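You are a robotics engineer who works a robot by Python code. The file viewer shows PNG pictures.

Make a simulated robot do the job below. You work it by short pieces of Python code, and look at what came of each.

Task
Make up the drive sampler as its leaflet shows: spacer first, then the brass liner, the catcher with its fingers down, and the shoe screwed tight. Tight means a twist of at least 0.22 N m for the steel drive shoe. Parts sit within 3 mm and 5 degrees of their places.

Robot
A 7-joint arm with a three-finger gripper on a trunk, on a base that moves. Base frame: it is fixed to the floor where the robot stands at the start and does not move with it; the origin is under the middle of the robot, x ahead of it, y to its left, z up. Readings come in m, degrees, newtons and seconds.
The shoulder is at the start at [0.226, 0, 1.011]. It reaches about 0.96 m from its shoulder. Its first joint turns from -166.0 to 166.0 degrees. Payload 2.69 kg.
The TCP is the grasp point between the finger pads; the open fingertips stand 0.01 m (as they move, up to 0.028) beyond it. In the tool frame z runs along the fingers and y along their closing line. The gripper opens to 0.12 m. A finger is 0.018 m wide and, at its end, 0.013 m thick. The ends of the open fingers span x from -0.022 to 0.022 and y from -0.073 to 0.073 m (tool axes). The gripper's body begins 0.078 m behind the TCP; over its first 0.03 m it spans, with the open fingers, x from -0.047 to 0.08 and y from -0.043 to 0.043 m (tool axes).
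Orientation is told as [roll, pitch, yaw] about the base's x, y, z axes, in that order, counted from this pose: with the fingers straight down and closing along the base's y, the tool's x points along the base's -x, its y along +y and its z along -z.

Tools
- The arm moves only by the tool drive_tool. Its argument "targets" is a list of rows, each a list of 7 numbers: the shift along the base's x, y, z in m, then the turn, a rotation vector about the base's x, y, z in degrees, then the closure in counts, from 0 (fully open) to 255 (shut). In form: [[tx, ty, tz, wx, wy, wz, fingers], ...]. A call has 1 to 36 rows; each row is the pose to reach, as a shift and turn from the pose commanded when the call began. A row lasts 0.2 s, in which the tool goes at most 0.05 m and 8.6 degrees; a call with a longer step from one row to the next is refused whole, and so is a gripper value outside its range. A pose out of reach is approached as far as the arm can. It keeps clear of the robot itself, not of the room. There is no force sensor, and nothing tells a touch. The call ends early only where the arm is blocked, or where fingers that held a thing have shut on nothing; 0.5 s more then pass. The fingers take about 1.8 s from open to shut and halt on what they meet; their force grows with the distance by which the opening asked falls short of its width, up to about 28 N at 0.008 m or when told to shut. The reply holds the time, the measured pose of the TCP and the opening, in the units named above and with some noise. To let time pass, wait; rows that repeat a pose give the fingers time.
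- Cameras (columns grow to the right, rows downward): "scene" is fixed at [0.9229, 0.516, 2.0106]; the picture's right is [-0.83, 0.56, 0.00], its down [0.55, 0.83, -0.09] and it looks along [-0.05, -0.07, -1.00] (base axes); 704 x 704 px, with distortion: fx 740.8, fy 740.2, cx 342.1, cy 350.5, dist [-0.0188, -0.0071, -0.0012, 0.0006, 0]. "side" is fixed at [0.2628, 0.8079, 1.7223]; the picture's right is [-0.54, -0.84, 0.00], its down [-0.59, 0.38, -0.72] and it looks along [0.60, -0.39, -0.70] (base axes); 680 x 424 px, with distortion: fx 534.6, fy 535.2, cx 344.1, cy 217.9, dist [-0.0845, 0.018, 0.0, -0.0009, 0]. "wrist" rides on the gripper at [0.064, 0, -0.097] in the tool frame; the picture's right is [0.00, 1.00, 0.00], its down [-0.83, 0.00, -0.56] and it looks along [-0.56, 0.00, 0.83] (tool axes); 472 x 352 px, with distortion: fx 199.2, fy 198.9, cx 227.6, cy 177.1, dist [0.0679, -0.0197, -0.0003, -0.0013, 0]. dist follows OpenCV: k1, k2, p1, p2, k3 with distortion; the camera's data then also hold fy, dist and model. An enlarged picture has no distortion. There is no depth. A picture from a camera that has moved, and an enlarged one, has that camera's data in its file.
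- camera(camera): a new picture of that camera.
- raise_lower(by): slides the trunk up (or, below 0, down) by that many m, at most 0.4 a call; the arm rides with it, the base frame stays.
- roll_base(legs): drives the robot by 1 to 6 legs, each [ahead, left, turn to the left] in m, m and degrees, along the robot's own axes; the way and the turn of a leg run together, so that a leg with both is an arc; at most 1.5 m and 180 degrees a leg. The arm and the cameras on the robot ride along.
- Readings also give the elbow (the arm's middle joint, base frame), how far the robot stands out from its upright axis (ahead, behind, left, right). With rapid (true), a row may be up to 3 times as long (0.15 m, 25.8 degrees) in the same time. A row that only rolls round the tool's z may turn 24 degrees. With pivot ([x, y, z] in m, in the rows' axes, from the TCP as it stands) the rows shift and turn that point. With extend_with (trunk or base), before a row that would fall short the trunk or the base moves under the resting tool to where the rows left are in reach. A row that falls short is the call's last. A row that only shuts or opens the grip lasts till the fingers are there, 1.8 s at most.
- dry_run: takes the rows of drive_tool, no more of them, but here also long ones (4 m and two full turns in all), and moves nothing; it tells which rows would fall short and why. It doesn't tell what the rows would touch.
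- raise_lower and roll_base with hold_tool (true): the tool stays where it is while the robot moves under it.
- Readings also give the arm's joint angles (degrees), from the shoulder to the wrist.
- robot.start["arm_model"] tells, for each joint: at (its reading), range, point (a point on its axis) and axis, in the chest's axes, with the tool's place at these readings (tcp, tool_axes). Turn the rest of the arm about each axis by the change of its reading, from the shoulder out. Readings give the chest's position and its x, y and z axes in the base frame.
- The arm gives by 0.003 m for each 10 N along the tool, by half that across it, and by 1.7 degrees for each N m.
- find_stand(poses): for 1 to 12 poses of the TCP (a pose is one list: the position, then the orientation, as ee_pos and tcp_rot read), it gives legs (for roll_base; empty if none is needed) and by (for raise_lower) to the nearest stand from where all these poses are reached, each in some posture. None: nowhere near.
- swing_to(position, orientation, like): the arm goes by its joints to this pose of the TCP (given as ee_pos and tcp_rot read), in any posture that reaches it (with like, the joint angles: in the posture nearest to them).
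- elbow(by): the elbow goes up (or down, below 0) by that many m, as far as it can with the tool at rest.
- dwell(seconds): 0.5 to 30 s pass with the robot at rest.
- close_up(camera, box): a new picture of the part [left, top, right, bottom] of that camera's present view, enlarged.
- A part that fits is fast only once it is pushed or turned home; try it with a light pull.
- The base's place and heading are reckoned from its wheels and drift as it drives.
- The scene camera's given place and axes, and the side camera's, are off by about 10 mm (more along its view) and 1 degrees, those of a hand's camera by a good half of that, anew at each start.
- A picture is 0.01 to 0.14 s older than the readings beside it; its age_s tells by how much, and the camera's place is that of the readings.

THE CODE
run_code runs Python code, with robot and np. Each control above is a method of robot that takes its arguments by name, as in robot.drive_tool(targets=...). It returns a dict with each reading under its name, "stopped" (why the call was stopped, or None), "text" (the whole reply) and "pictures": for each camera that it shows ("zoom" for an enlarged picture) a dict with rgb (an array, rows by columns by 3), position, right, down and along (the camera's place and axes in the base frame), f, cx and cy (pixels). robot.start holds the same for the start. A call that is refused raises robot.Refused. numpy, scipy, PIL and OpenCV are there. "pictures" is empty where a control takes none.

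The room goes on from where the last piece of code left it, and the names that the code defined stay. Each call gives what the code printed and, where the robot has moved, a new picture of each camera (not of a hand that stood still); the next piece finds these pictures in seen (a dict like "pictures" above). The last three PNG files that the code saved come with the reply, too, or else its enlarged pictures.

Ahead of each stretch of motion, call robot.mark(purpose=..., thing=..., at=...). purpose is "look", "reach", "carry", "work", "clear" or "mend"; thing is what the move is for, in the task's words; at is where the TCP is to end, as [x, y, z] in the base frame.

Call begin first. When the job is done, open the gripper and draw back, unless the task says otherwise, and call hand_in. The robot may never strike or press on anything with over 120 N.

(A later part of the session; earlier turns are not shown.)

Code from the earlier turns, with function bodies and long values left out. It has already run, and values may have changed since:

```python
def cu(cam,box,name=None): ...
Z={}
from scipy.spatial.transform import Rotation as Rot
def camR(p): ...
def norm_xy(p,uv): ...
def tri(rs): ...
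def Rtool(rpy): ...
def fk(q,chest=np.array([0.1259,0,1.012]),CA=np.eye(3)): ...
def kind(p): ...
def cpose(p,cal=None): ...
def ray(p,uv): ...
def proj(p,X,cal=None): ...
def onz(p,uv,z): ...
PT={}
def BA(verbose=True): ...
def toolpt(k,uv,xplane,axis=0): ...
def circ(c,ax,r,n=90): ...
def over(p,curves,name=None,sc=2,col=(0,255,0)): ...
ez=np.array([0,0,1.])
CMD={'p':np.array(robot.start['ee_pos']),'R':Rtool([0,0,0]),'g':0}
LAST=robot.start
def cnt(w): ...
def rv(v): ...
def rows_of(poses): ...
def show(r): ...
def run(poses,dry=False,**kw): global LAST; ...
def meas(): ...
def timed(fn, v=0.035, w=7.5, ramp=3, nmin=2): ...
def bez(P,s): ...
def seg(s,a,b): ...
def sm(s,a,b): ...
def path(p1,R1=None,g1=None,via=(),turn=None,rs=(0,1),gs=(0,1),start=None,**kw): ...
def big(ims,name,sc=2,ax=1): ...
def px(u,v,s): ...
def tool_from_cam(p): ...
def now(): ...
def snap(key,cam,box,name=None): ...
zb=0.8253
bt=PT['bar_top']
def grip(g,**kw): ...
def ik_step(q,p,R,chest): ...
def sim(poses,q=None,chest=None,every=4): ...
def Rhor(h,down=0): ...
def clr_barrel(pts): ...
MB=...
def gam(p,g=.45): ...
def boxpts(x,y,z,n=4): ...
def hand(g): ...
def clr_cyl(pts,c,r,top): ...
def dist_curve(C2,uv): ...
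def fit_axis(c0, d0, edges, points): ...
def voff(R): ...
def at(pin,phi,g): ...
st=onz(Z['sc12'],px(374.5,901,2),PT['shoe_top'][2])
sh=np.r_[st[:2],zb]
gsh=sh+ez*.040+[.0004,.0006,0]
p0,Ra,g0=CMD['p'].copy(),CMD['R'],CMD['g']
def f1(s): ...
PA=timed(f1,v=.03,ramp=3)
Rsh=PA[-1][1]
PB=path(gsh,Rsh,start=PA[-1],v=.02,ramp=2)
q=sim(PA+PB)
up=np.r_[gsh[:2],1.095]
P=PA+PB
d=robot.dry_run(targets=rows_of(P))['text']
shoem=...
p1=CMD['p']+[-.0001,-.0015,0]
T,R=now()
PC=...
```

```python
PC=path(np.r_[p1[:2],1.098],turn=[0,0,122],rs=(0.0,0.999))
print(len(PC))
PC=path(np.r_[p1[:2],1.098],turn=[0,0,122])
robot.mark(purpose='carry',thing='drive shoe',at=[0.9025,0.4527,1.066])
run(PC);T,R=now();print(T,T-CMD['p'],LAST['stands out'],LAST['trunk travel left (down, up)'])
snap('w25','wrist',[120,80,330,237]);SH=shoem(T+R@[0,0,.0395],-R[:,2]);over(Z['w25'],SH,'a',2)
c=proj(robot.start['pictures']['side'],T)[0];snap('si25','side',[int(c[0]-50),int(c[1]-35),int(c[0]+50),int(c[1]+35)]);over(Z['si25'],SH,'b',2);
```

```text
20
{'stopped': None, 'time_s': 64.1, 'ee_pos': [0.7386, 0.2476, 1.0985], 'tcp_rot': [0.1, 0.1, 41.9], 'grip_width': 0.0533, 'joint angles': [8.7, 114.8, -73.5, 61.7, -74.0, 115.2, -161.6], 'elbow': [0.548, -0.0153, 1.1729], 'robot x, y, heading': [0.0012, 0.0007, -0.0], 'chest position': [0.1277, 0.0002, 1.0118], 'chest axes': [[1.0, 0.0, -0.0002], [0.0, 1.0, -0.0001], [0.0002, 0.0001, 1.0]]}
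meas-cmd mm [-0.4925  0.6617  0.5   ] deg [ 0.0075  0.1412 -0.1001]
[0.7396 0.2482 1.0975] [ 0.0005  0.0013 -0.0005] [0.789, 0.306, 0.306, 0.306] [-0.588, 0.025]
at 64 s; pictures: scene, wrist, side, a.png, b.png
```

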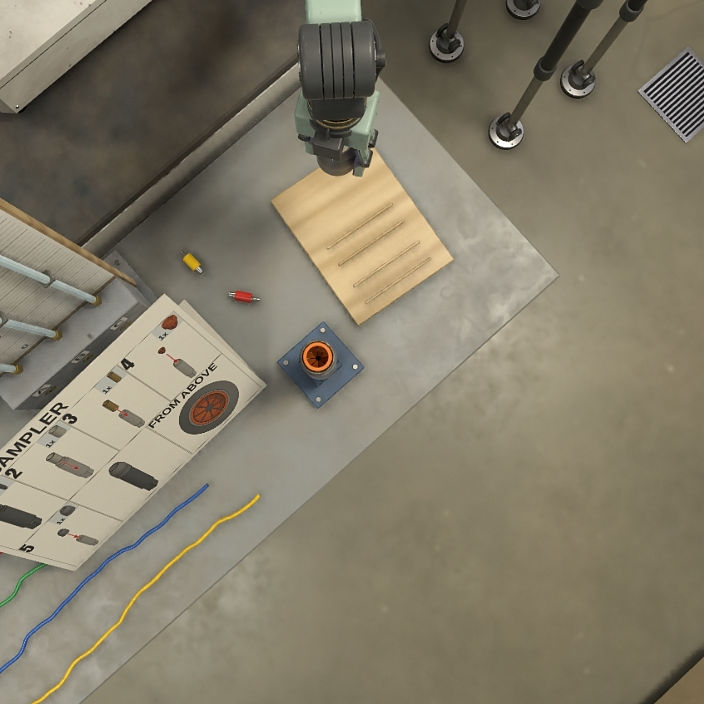

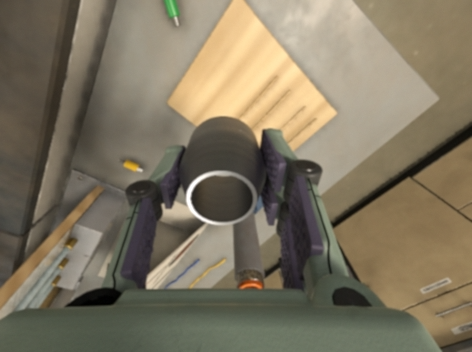

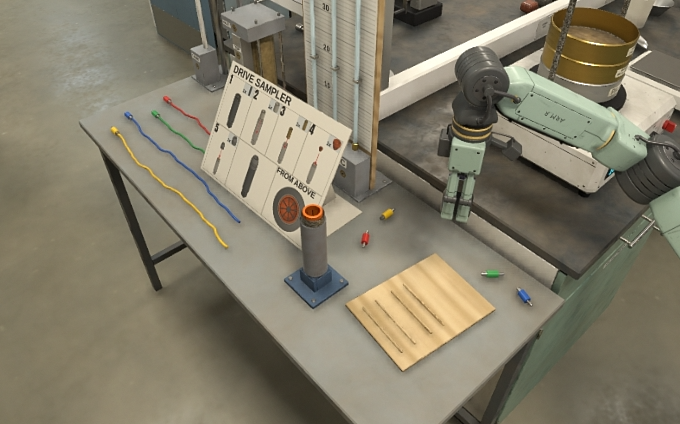

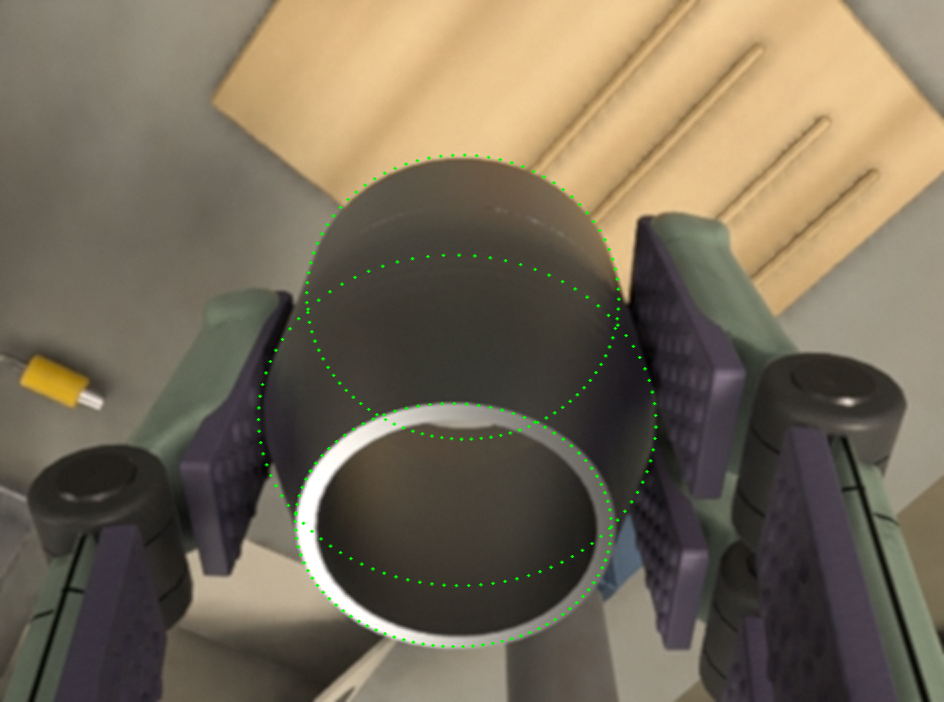

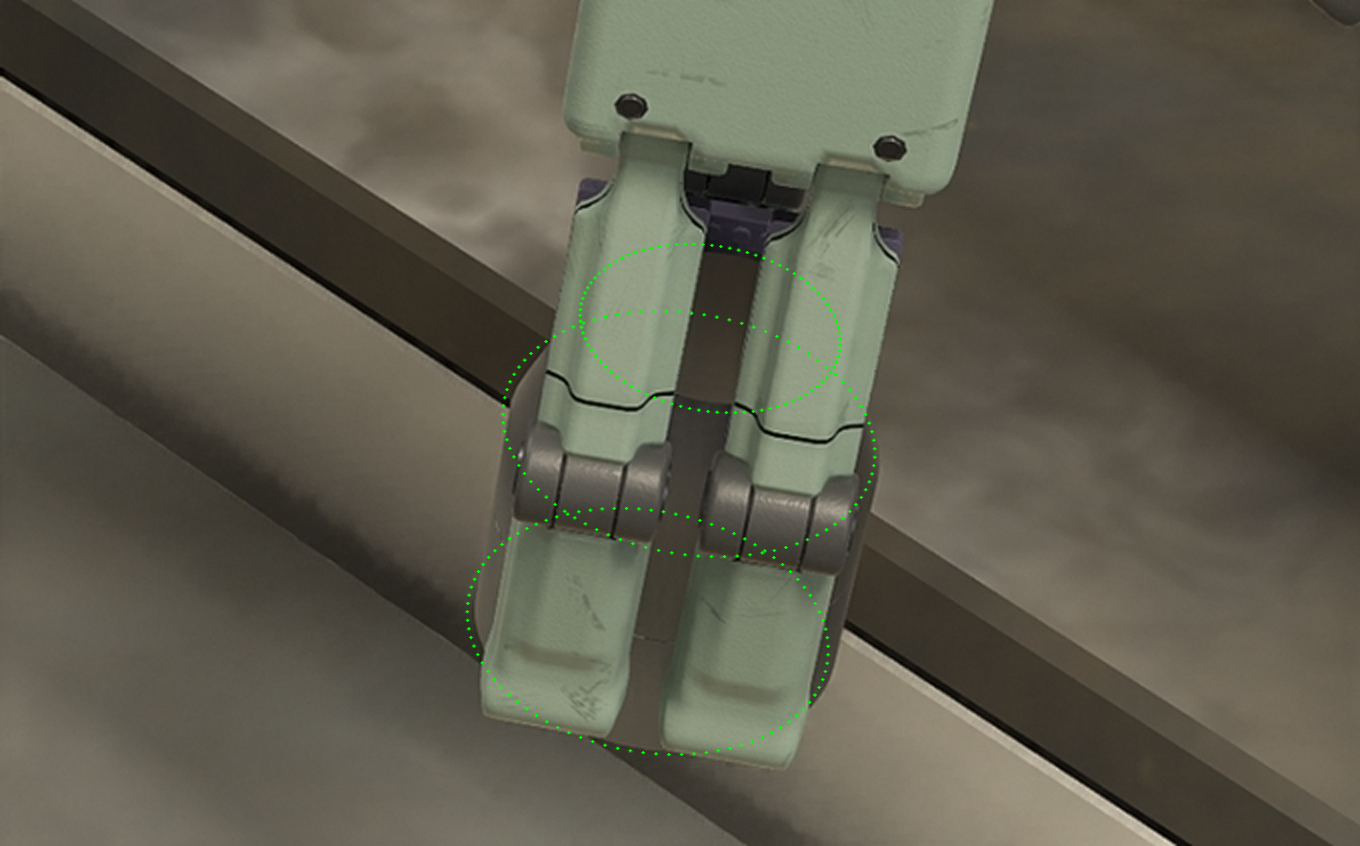

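```python
b0=np.array(LAST['robot x, y, heading'])
LAST=robot.roll_base(legs=[[0.163,0.2045,0]]);show(LAST);print(LAST['text'] if LAST['stopped'] else '')
b1=np.array(LAST['robot x, y, heading']);Rz=rv([0,0,b1[2]-b0[2]])
CMD['p']=Rz@(CMD['p']-np.r_[b0[:2],0])+np.r_[b1[:2],0];CMD['R']=Rz@CMD['R']
T,R=now();print(T,T-CMD['p'])
snap('w26','wrist',[120,80,330,237]);snap('si26','side',[262,165,367,240]);snap('sc26','scene',[258,290,378,410])
SH=shoem(T+R@[0,0,.0395],-R[:,2])
over(Z['w26'],SH+MB,'a',3);over(Z['si26'],SH+MB,'b',2);over(Z['sc26'],SH+MB,'c',2);
```

```text
{'stopped': None, 'time_s': 66.6, 'ee_pos': [0.9015, 0.4524, 1.0986], 'tcp_rot': [0.0, 0.1, 41.7], 'grip_width': 0.0533, 'joint angles': [8.8, 114.7, -73.5, 61.8, -74.0, 115.2, -161.5], 'elbow': [0.7086, 0.1893, 1.1735], 'robot x, y, heading': [0.1636, 0.2074, -0.2], 'chest position': [0.289, 0.2068, 1.0129], 'chest axes': [[1.0, -0.0019, -0.0005], [0.0019, 1.0, -0.0002], [0.0005, 0.0002, 1.0]]}

[0.9025 0.4513 1.098 ] [ 0.0002  0.0002 -0.    ]
at 67 s; pictures: scene, wrist, side, a.png, b.png, c.png
```

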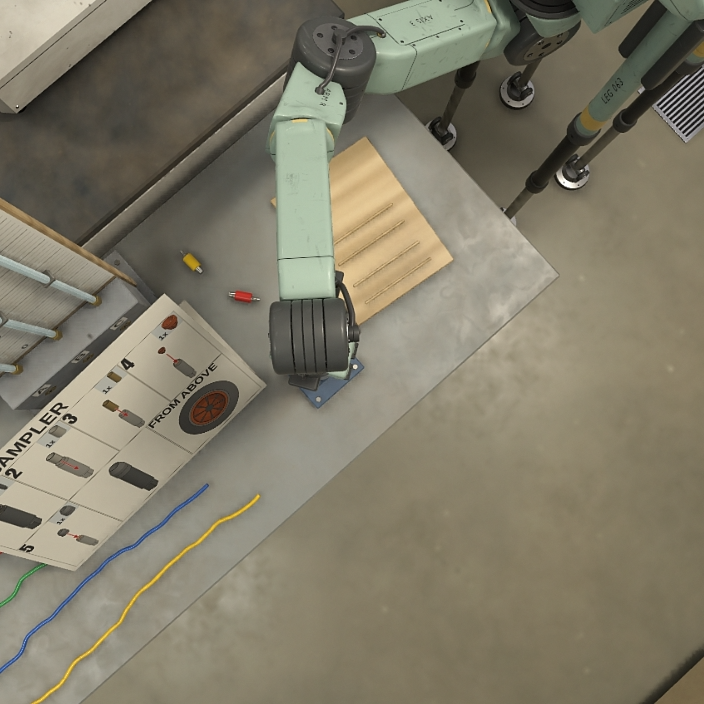

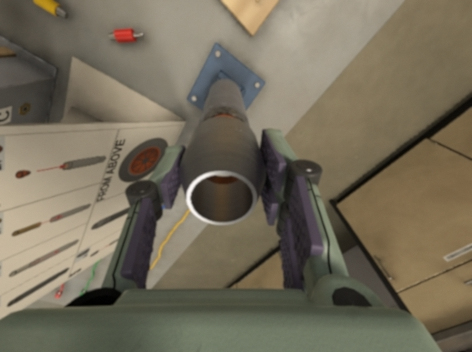

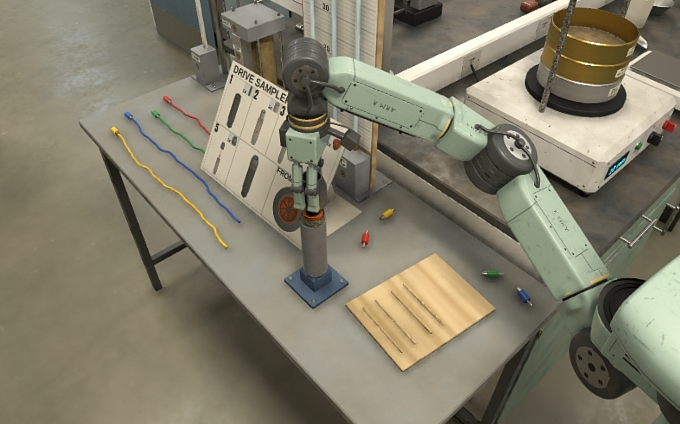

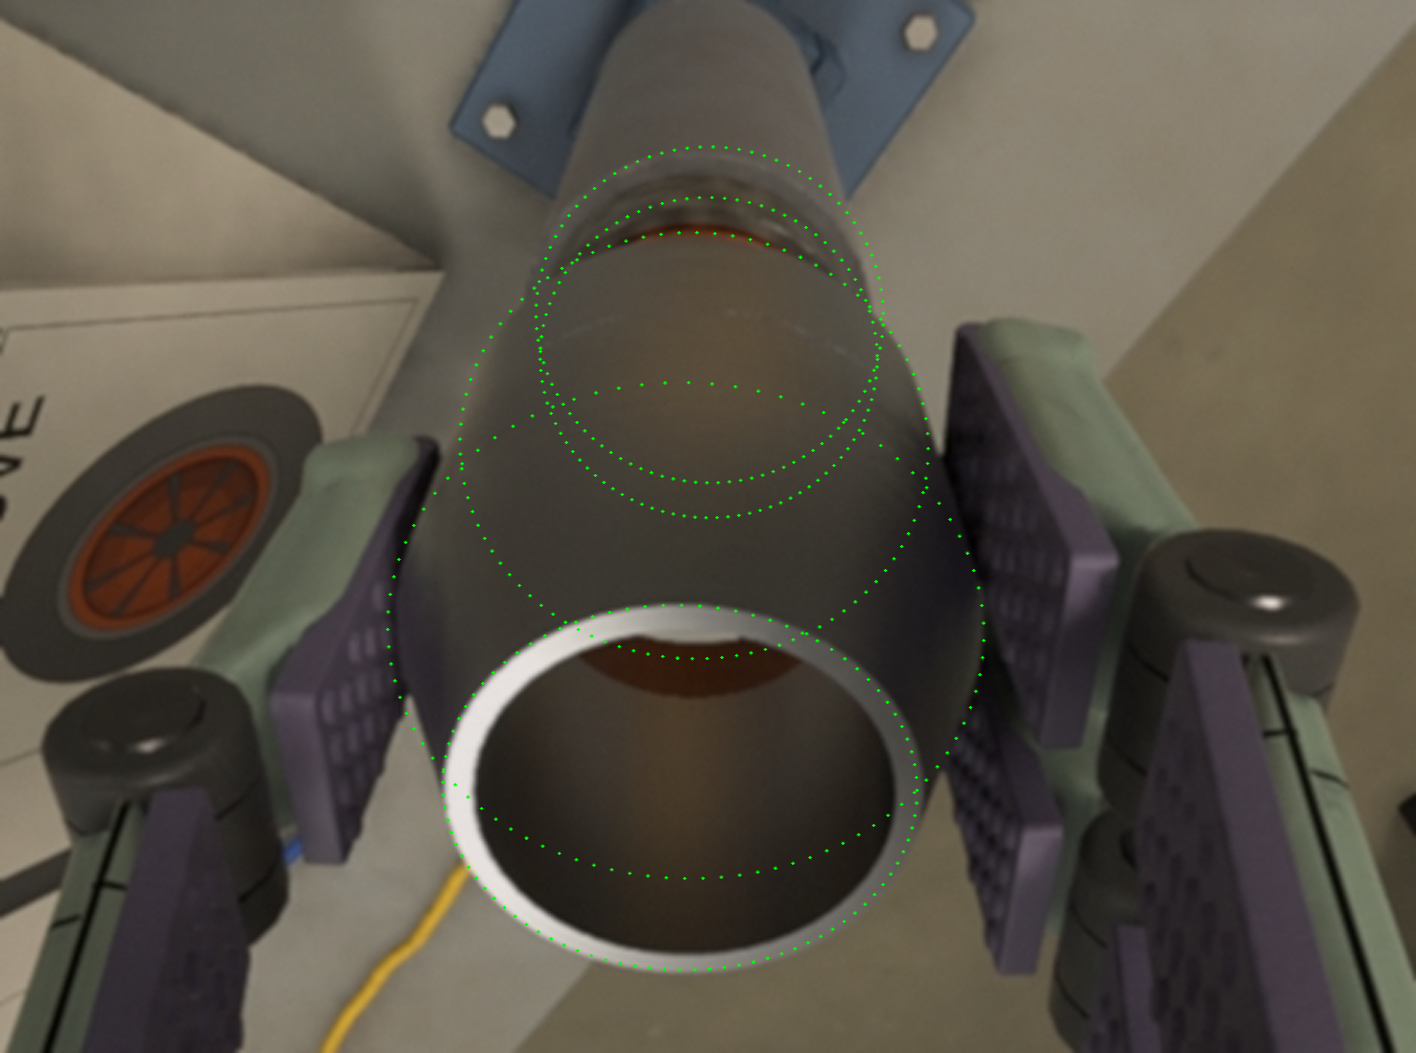

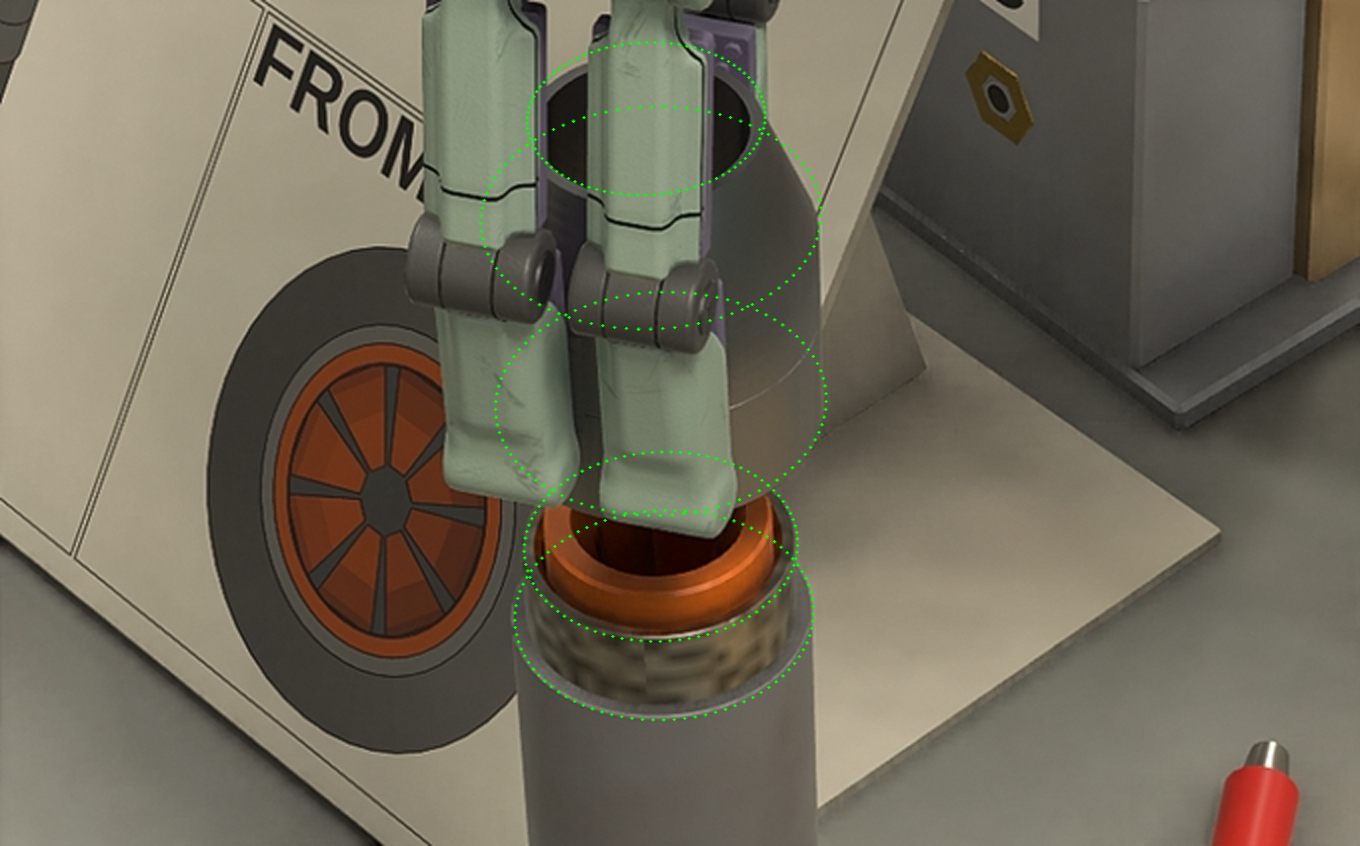

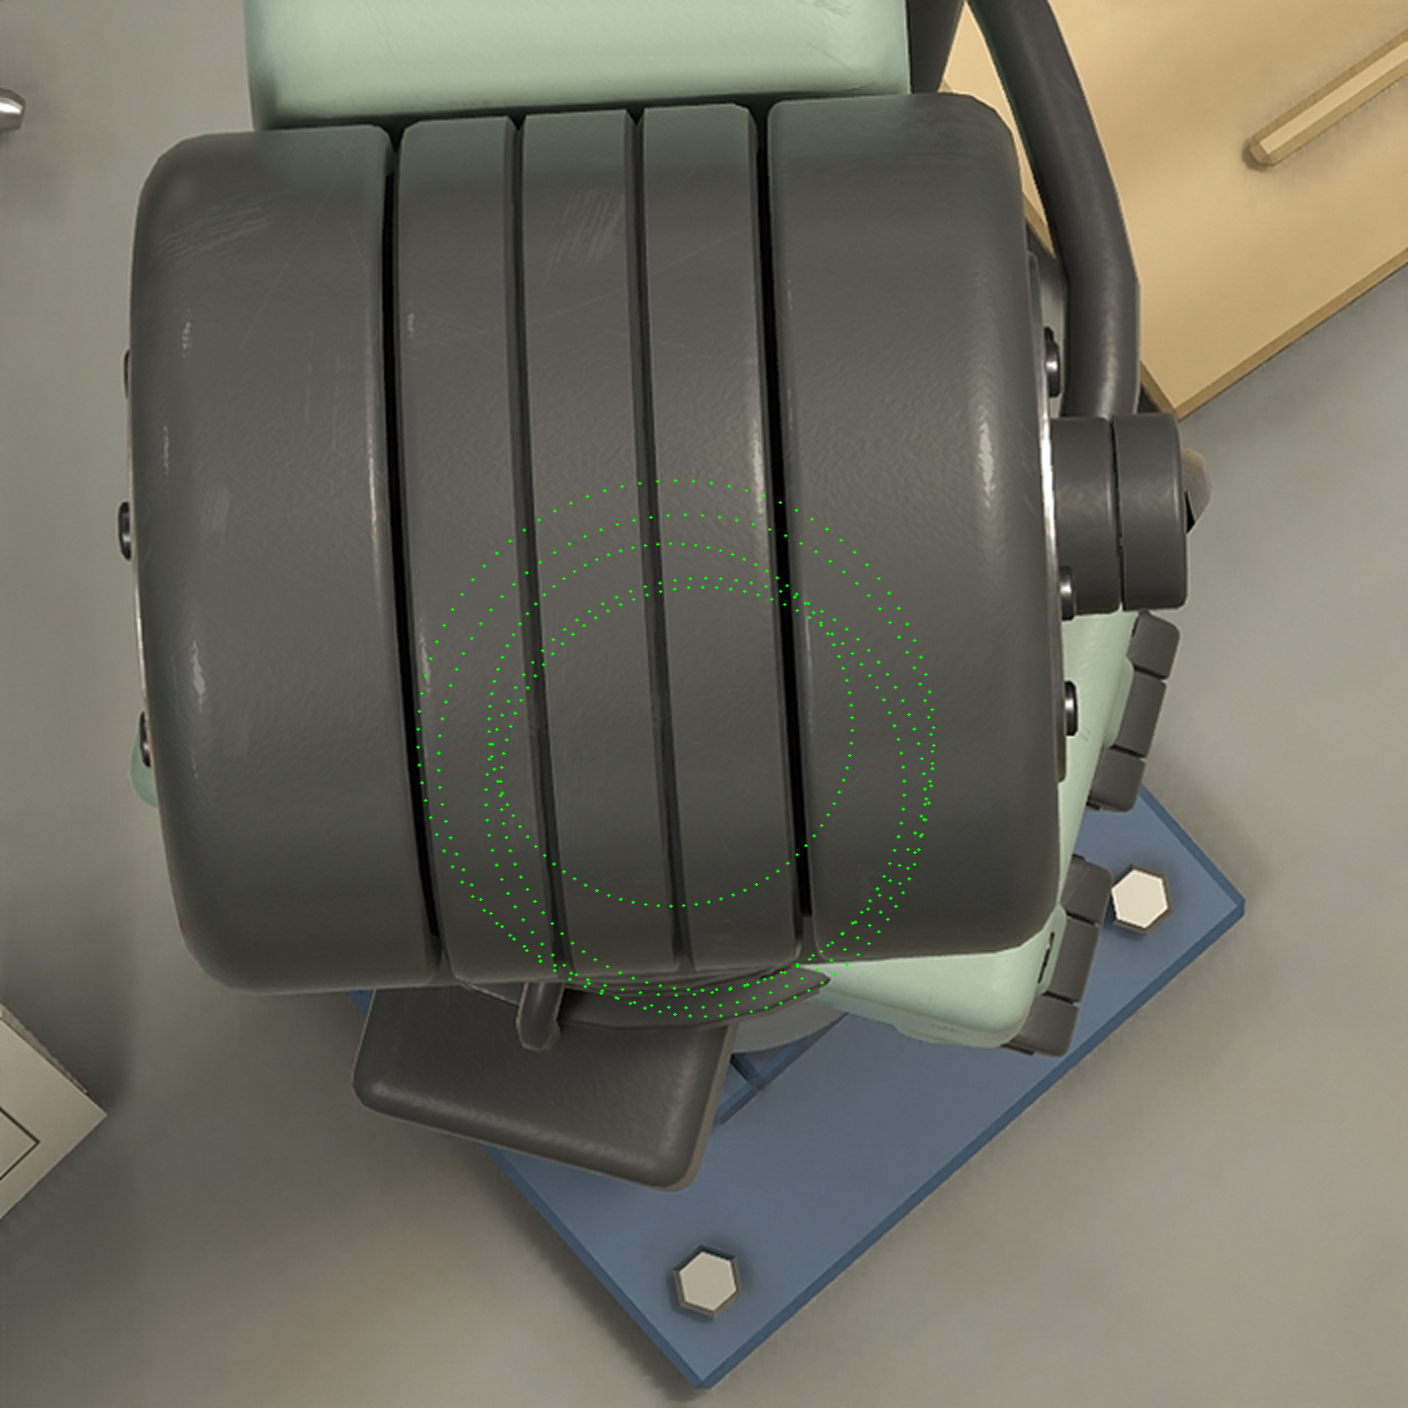

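```python
snap('w27','wrist',[180,65,270,132]);snap('si27','side',[275,160,345,230])
im=dict(Z['w27']);im['rgb']=gam(im,.7);over(im,MB+[circ(bt+ez*.0057+[.0001,-.0004,0],ez,.0188),np.array([PT['bolt1'],PT['bolt2'],PT['bolt3']])],'a',3)
im=dict(Z['si27']);im['rgb']=gam(im,.7);over(im,SH+[circ(T+R@[0,0,.0395-.0602],ez,.0166)],'b',2);
```

```text
at 67 s; pictures: a.png, b.png
```

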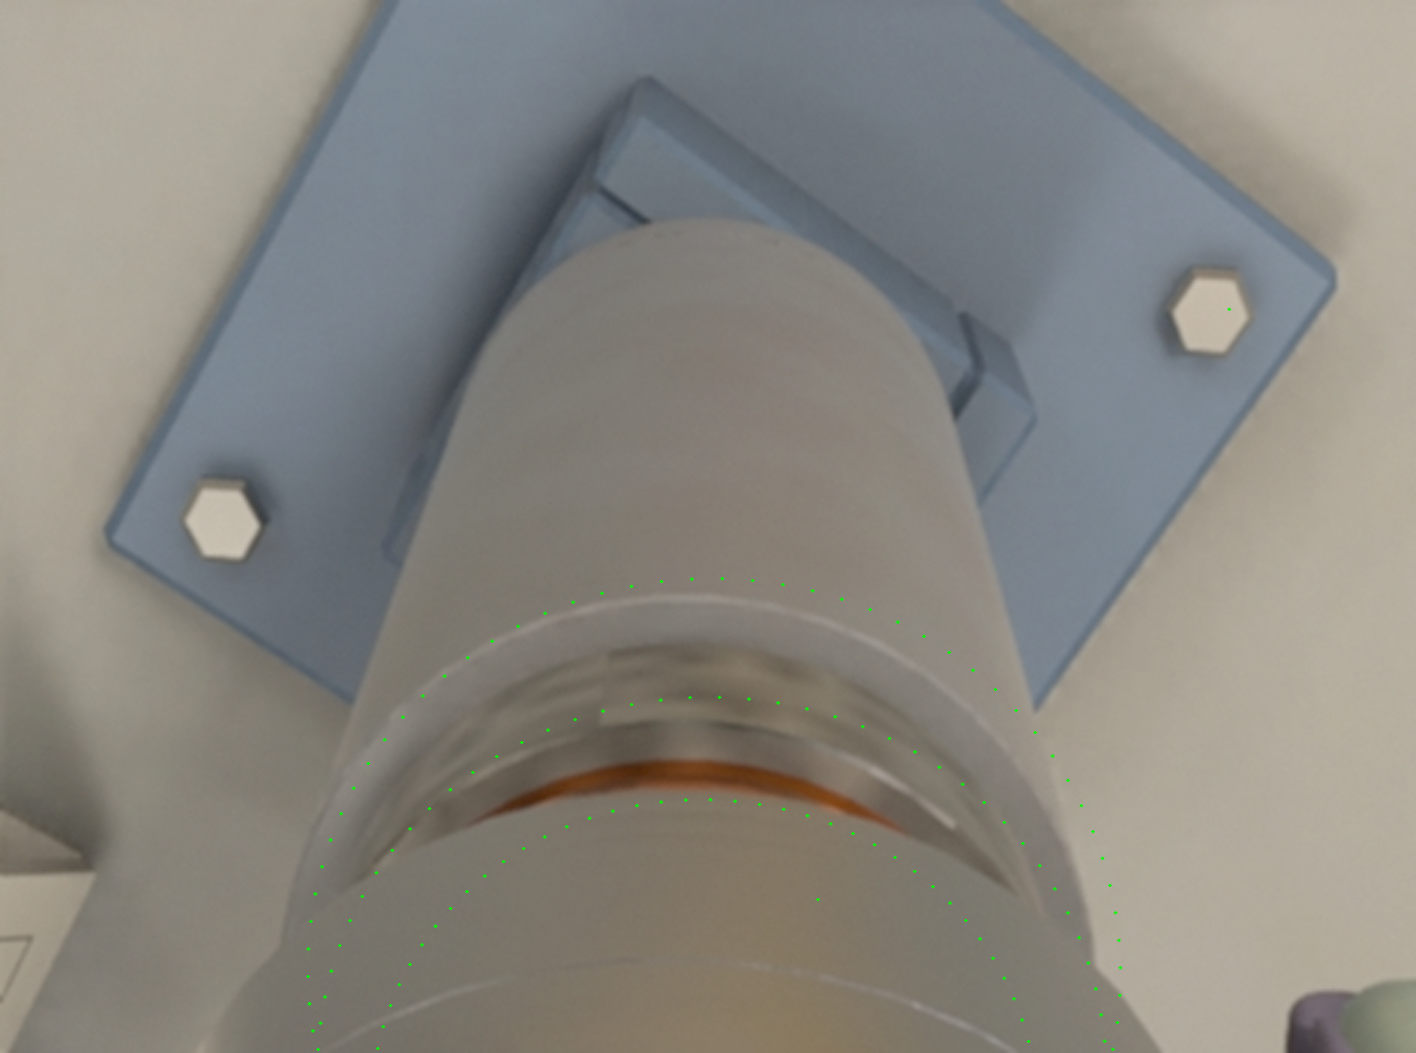

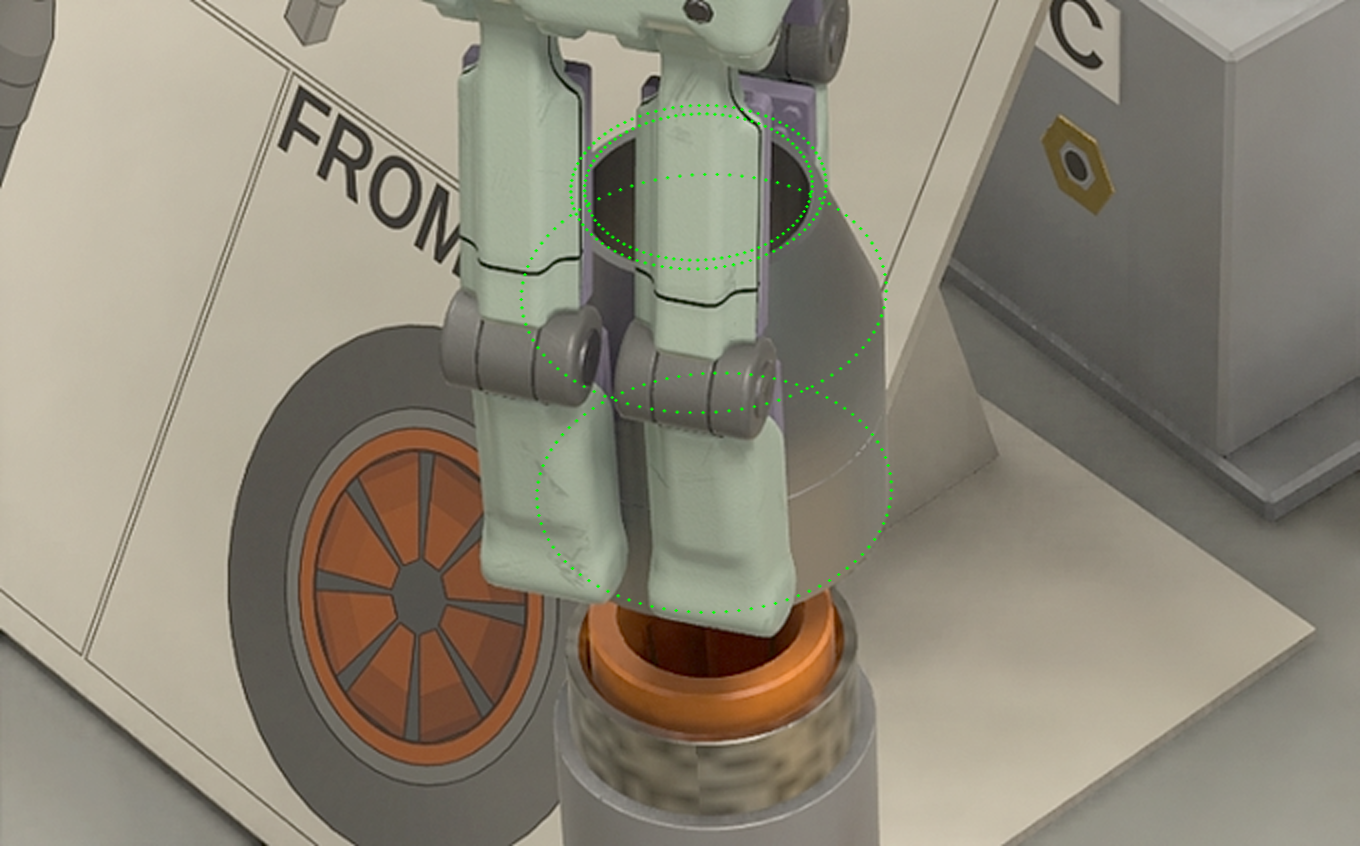

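```python
DEL=np.array([-.00165,.0007,.0003])
p0=CMD['p'].copy();g=CMD['g'];s=np.array([.0010,.0006,0]);Rq=CMD['R']
P=[(p0+s*a-ez*dz,Rq,g) for a,dz in [(.5,.004),(1,.012),(1,.020),(1,.026),(1,.030),(1,.033),(1,.0355),(1,.037)]]
d=robot.dry_run(targets=rows_of(P))['text'];print(d)
def state(tag,sv=True):
    T,R=now();F=fk(LAST['joint angles'],np.array(LAST['chest position']),np.array(LAST['chest axes']).T)[0]
    Tm=(T+meas()[0]+F)/3;print('avg-cmd mm',(Tm-CMD['p'])*1e3,'fk-cmd',(F-CMD['p'])*1e3,'mouth below rim mm',(bt[2]-(Tm[2]+DEL[2]-.0395))*1e3)
    snap('w'+tag,'wrist',[140,85,310,230]);snap('si'+tag,'side',[272,178,357,240])
    SH=shoem(Tm+DEL+R@[0,0,.0395],-R[:,2])
    im=dict(Z['w'+tag]);im['rgb']=gam(im,.75);over(im,[c-DEL+T-Tm for c in SH+MB[1:]],'a',2)
    im=dict(Z['si'+tag]);im['rgb']=gam(im,.75);over(im,[SH[0],SH[2],MB[1]],'b',2)
if d.startswith('every'):
    run(P);state('28')
```

```text
every row is in reach
{'stopped': None, 'time_s': 68.2, 'ee_pos': [0.9022, 0.4517, 1.064], 'tcp_rot': [0.0, 0.1, 41.7], 'grip_width': 0.0533, 'joint angles': [10.8, 111.7, -74.1, 67.1, -74.7, 112.3, -159.5], 'elbow': [0.7208, 0.175, 1.1515], 'robot x, y, heading': [0.1639, 0.2078, -0.2], 'chest position': [0.2889, 0.2069, 1.0131], 'chest axes': [[1.0, -0.002, 0.0], [0.002, 1.0, 0.0002], [0.0, -0.0002, 1.0]]}
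meas-cmd mm [-1.1476  0.0389  3.    ] deg [-0.0666  0.0746 -0.1   ]
avg-cmd mm [-0.3589  0.8497  3.4209] fk-cmd [-0.075   1.7739  3.6035] mouth below rim mm 1.7751052445629245
at 68 s; pictures: scene, wrist, side, a.png, b.png
```

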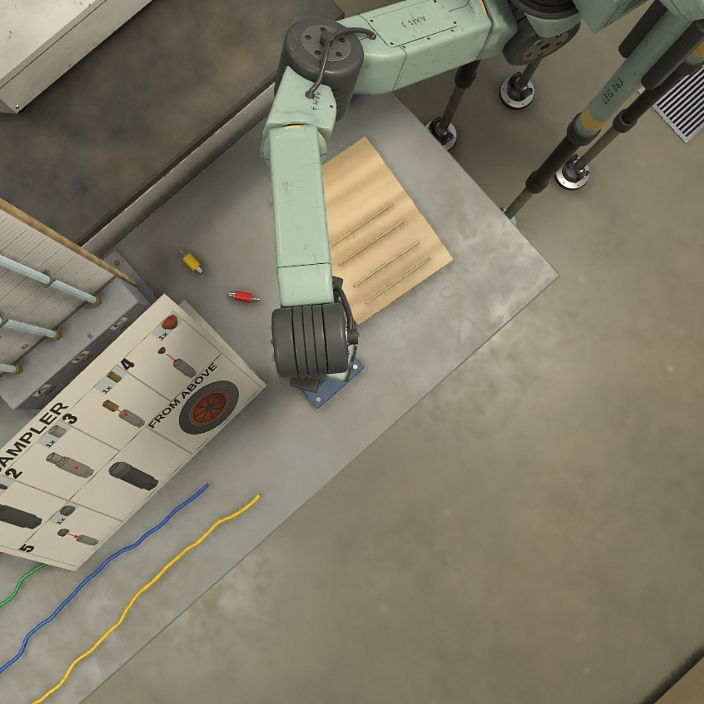

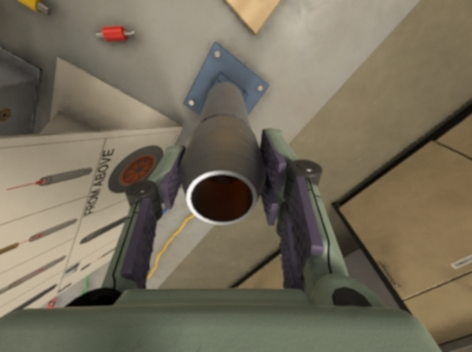

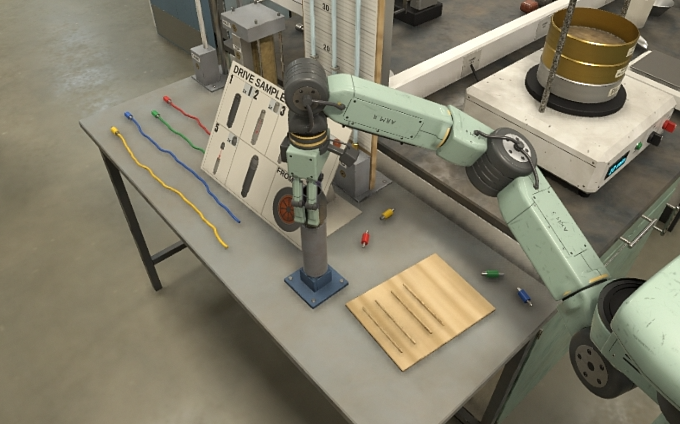

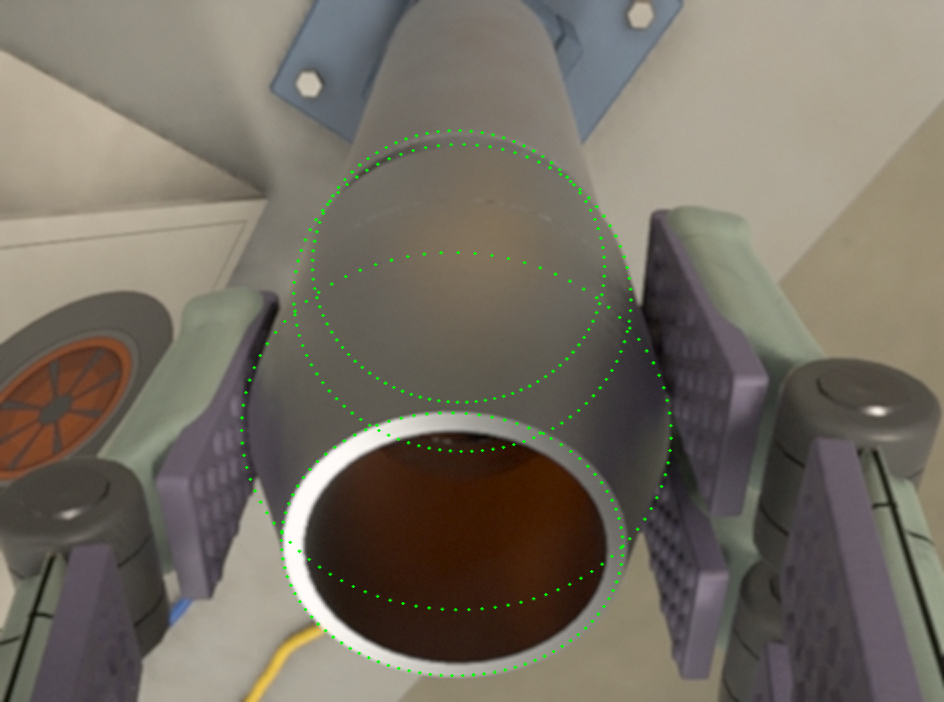

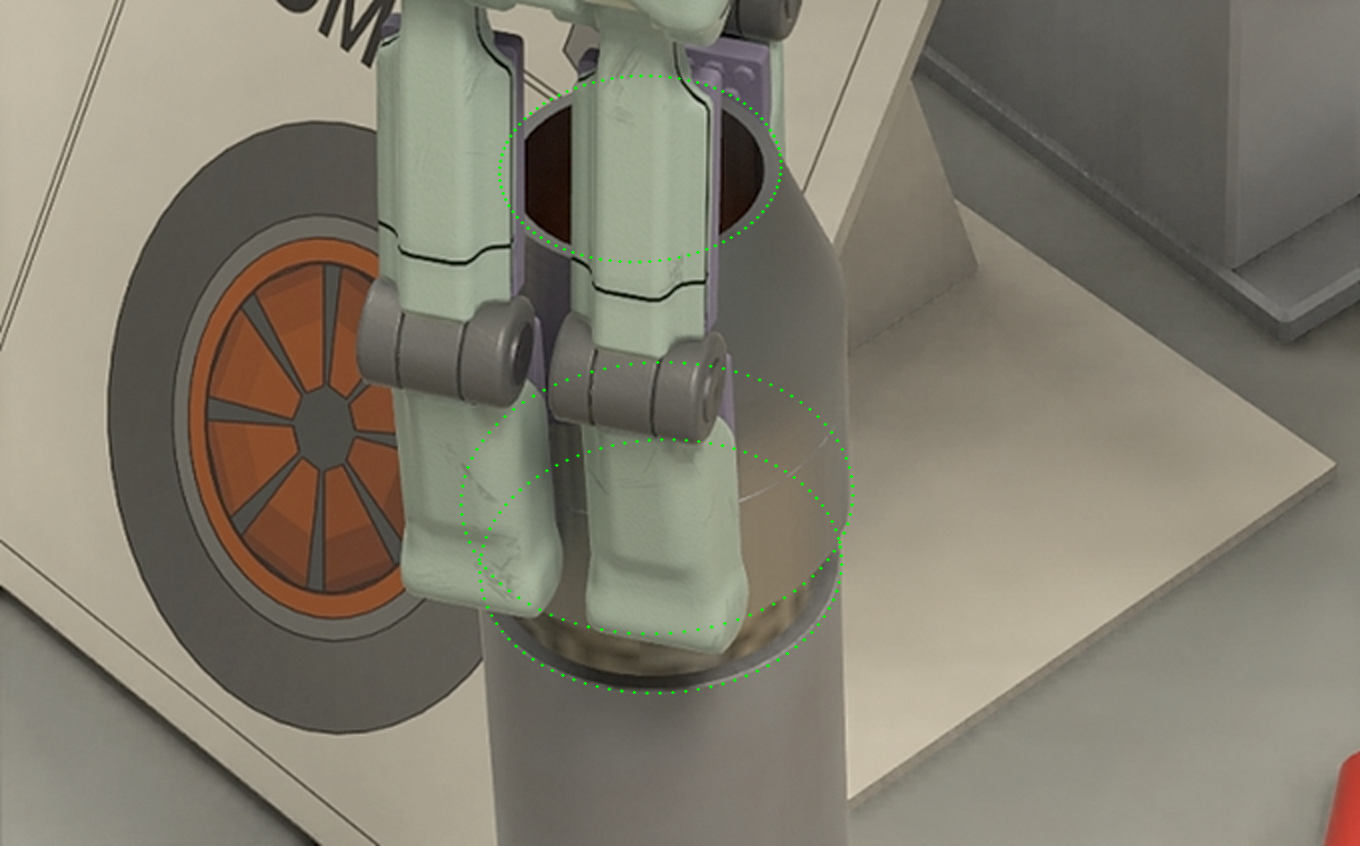

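```python
def twist(ang,dz=0,step=18,ramp=2,g=None,pre=None,post=None,dxy=(0,0)):
    global LAST
    n=1
    while True:
        sp_=np.minimum(1,np.minimum(np.arange(1,n+1),np.arange(n,0,-1))/(ramp+1))
        if sp_.sum()*step>=abs(ang):break
        n+=1
    S=np.cumsum(sp_)/sp_.sum();g=CMD['g'] if g is None else g
    rows=[[dxy[0]*s,dxy[1]*s,dz*s,0,0,ang*s,g] for s in map(float,S)]
    if g!=CMD['g']: rows=[[0,0,0,0,0,0,g]]+rows
    if post is not None: rows.append(rows[-1][:6]+[post]);g=post
    LAST=robot.drive_tool(targets=rows);show(LAST)
    CMD.update(p=CMD['p']+[dxy[0],dxy[1],dz],R=rv([0,0,ang])@CMD['R'],g=g)
    P_,R_=meas();print('lag deg',np.degrees(Rot.from_matrix(R_@CMD['R'].T).as_rotvec()))
    if LAST['stopped']: print(LAST['text'])
robot.mark(purpose='work',thing='drive shoe',at=list(map(float,CMD['p']-ez*.011)))
try: twist(-160,-.0005)
except robot.Refused as e:
    print('refused',e);twist(-160,0)
state('29')
```

```text
{'stopped': None, 'time_s': 70.8, 'ee_pos': [0.9024, 0.4524, 1.0615], 'tcp_rot': [-0.1, 0.0, -118.5], 'grip_width': 0.0533, 'joint angles': [12.6, 119.9, -86.1, 67.5, -63.1, 104.3, -2.2], 'elbow': [0.6978, 0.1725, 1.1953], 'robot x, y, heading': [0.1639, 0.2078, -0.2], 'chest position': [0.2884, 0.2057, 1.0119], 'chest axes': [[1.0, -0.0019, 0.0003], [0.0019, 1.0, 0.0002], [-0.0003, -0.0002, 1.0]]}
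lag deg [ 0.0475  0.088  -0.3   ]
avg-cmd mm [-1.0657  0.2728  1.45  ] fk-cmd [-0.7582 -0.0871  1.5248] mouth below rim mm 4.2460268475672525
at 71 s; pictures: scene, wrist, side, a.png, b.png
```

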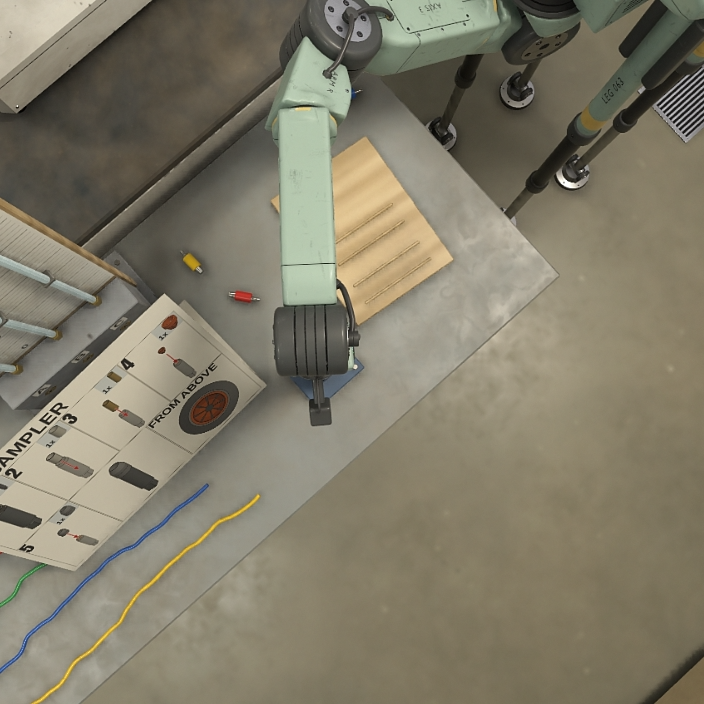

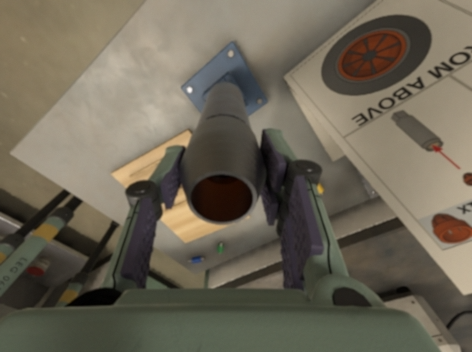

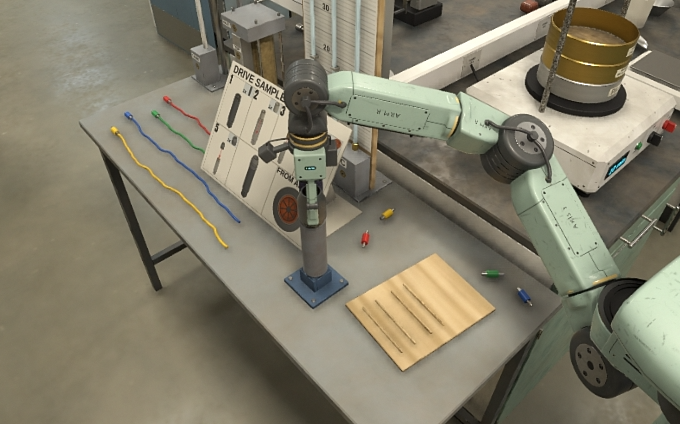

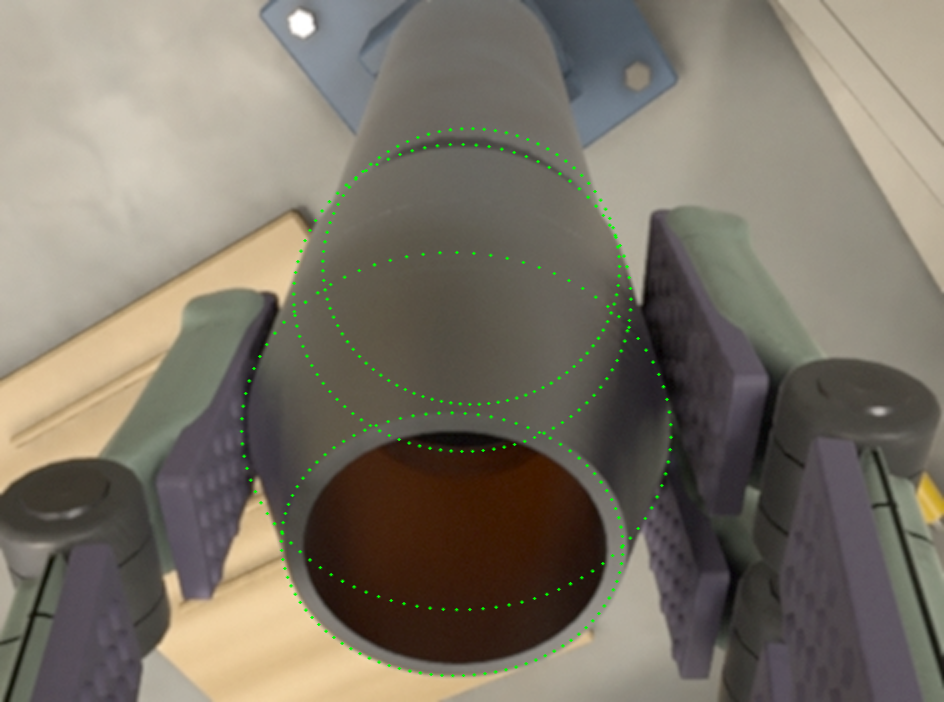

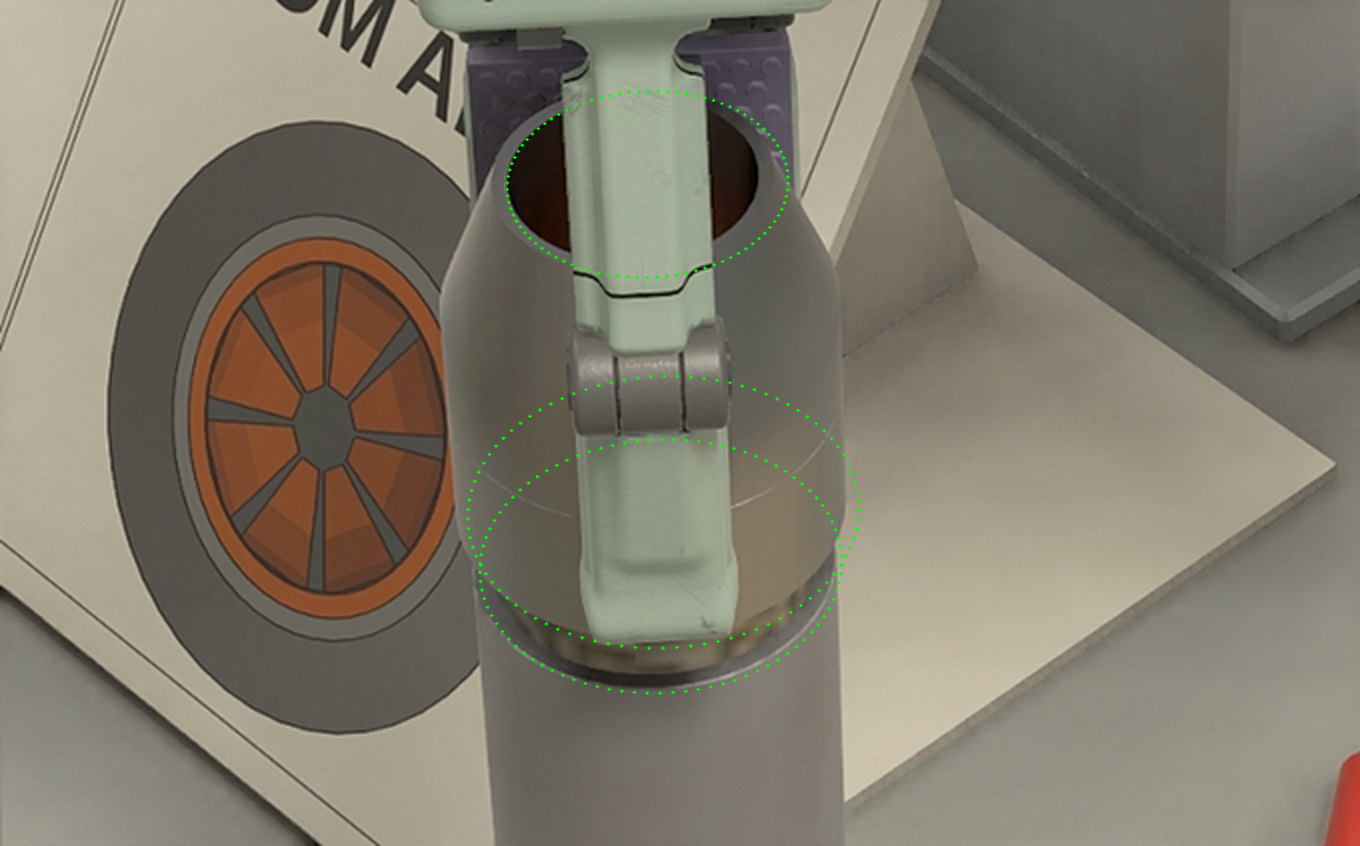

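```python
twist(-165,-.0026)
def state(tag):
    T,R=now();F=fk(LAST['joint angles'],np.array(LAST['chest position']),np.array(LAST['chest axes']).T)[0]
    Tm=(T+meas()[0]+F)/3;dep=bt[2]-(Tm[2]+DEL[2]-.0395);print('avg-cmd mm',(Tm-CMD['p'])*1e3,'mouth below rim mm',dep*1e3)
    snap('w'+tag,'wrist',[140,85,310,230]);snap('si'+tag,'side',[272,178,357,240])
    SH=shoem(bt-ez*dep)
    im=dict(Z['w'+tag]);im['rgb']=gam(im,.75);over(im,shoem(T+R@[0,0,.0395],-R[:,2])[::2],'a',2)
    im=dict(Z['si'+tag]);im['rgb']=gam(im,.75);over(im,[SH[0],SH[2],MB[1]],'b',2)
state('30')
```

```text
{'stopped': None, 'time_s': 73.6, 'ee_pos': [0.9019, 0.452, 1.0597], 'tcp_rot': [0.1, -0.3, 76.7], 'grip_width': 0.0533, 'joint angles': [13.1, 122.9, -90.5, 68.0, -58.8, 101.2, 161.2], 'elbow': [0.6906, 0.1708, 1.2059], 'robot x, y, heading': [0.1639, 0.2078, -0.2], 'chest position': [0.2885, 0.2059, 1.0117], 'chest axes': [[1.0, -0.0018, 0.0003], [0.0018, 1.0, 0.0], [-0.0003, 0.0, 1.0]]}
lag deg [ 0.3149  0.0286 -0.0997]
avg-cmd mm [-0.9086  0.2572  2.7621] mouth below rim mm 5.53385231956427
at 74 s; pictures: scene, wrist, side, a.png, b.png
```

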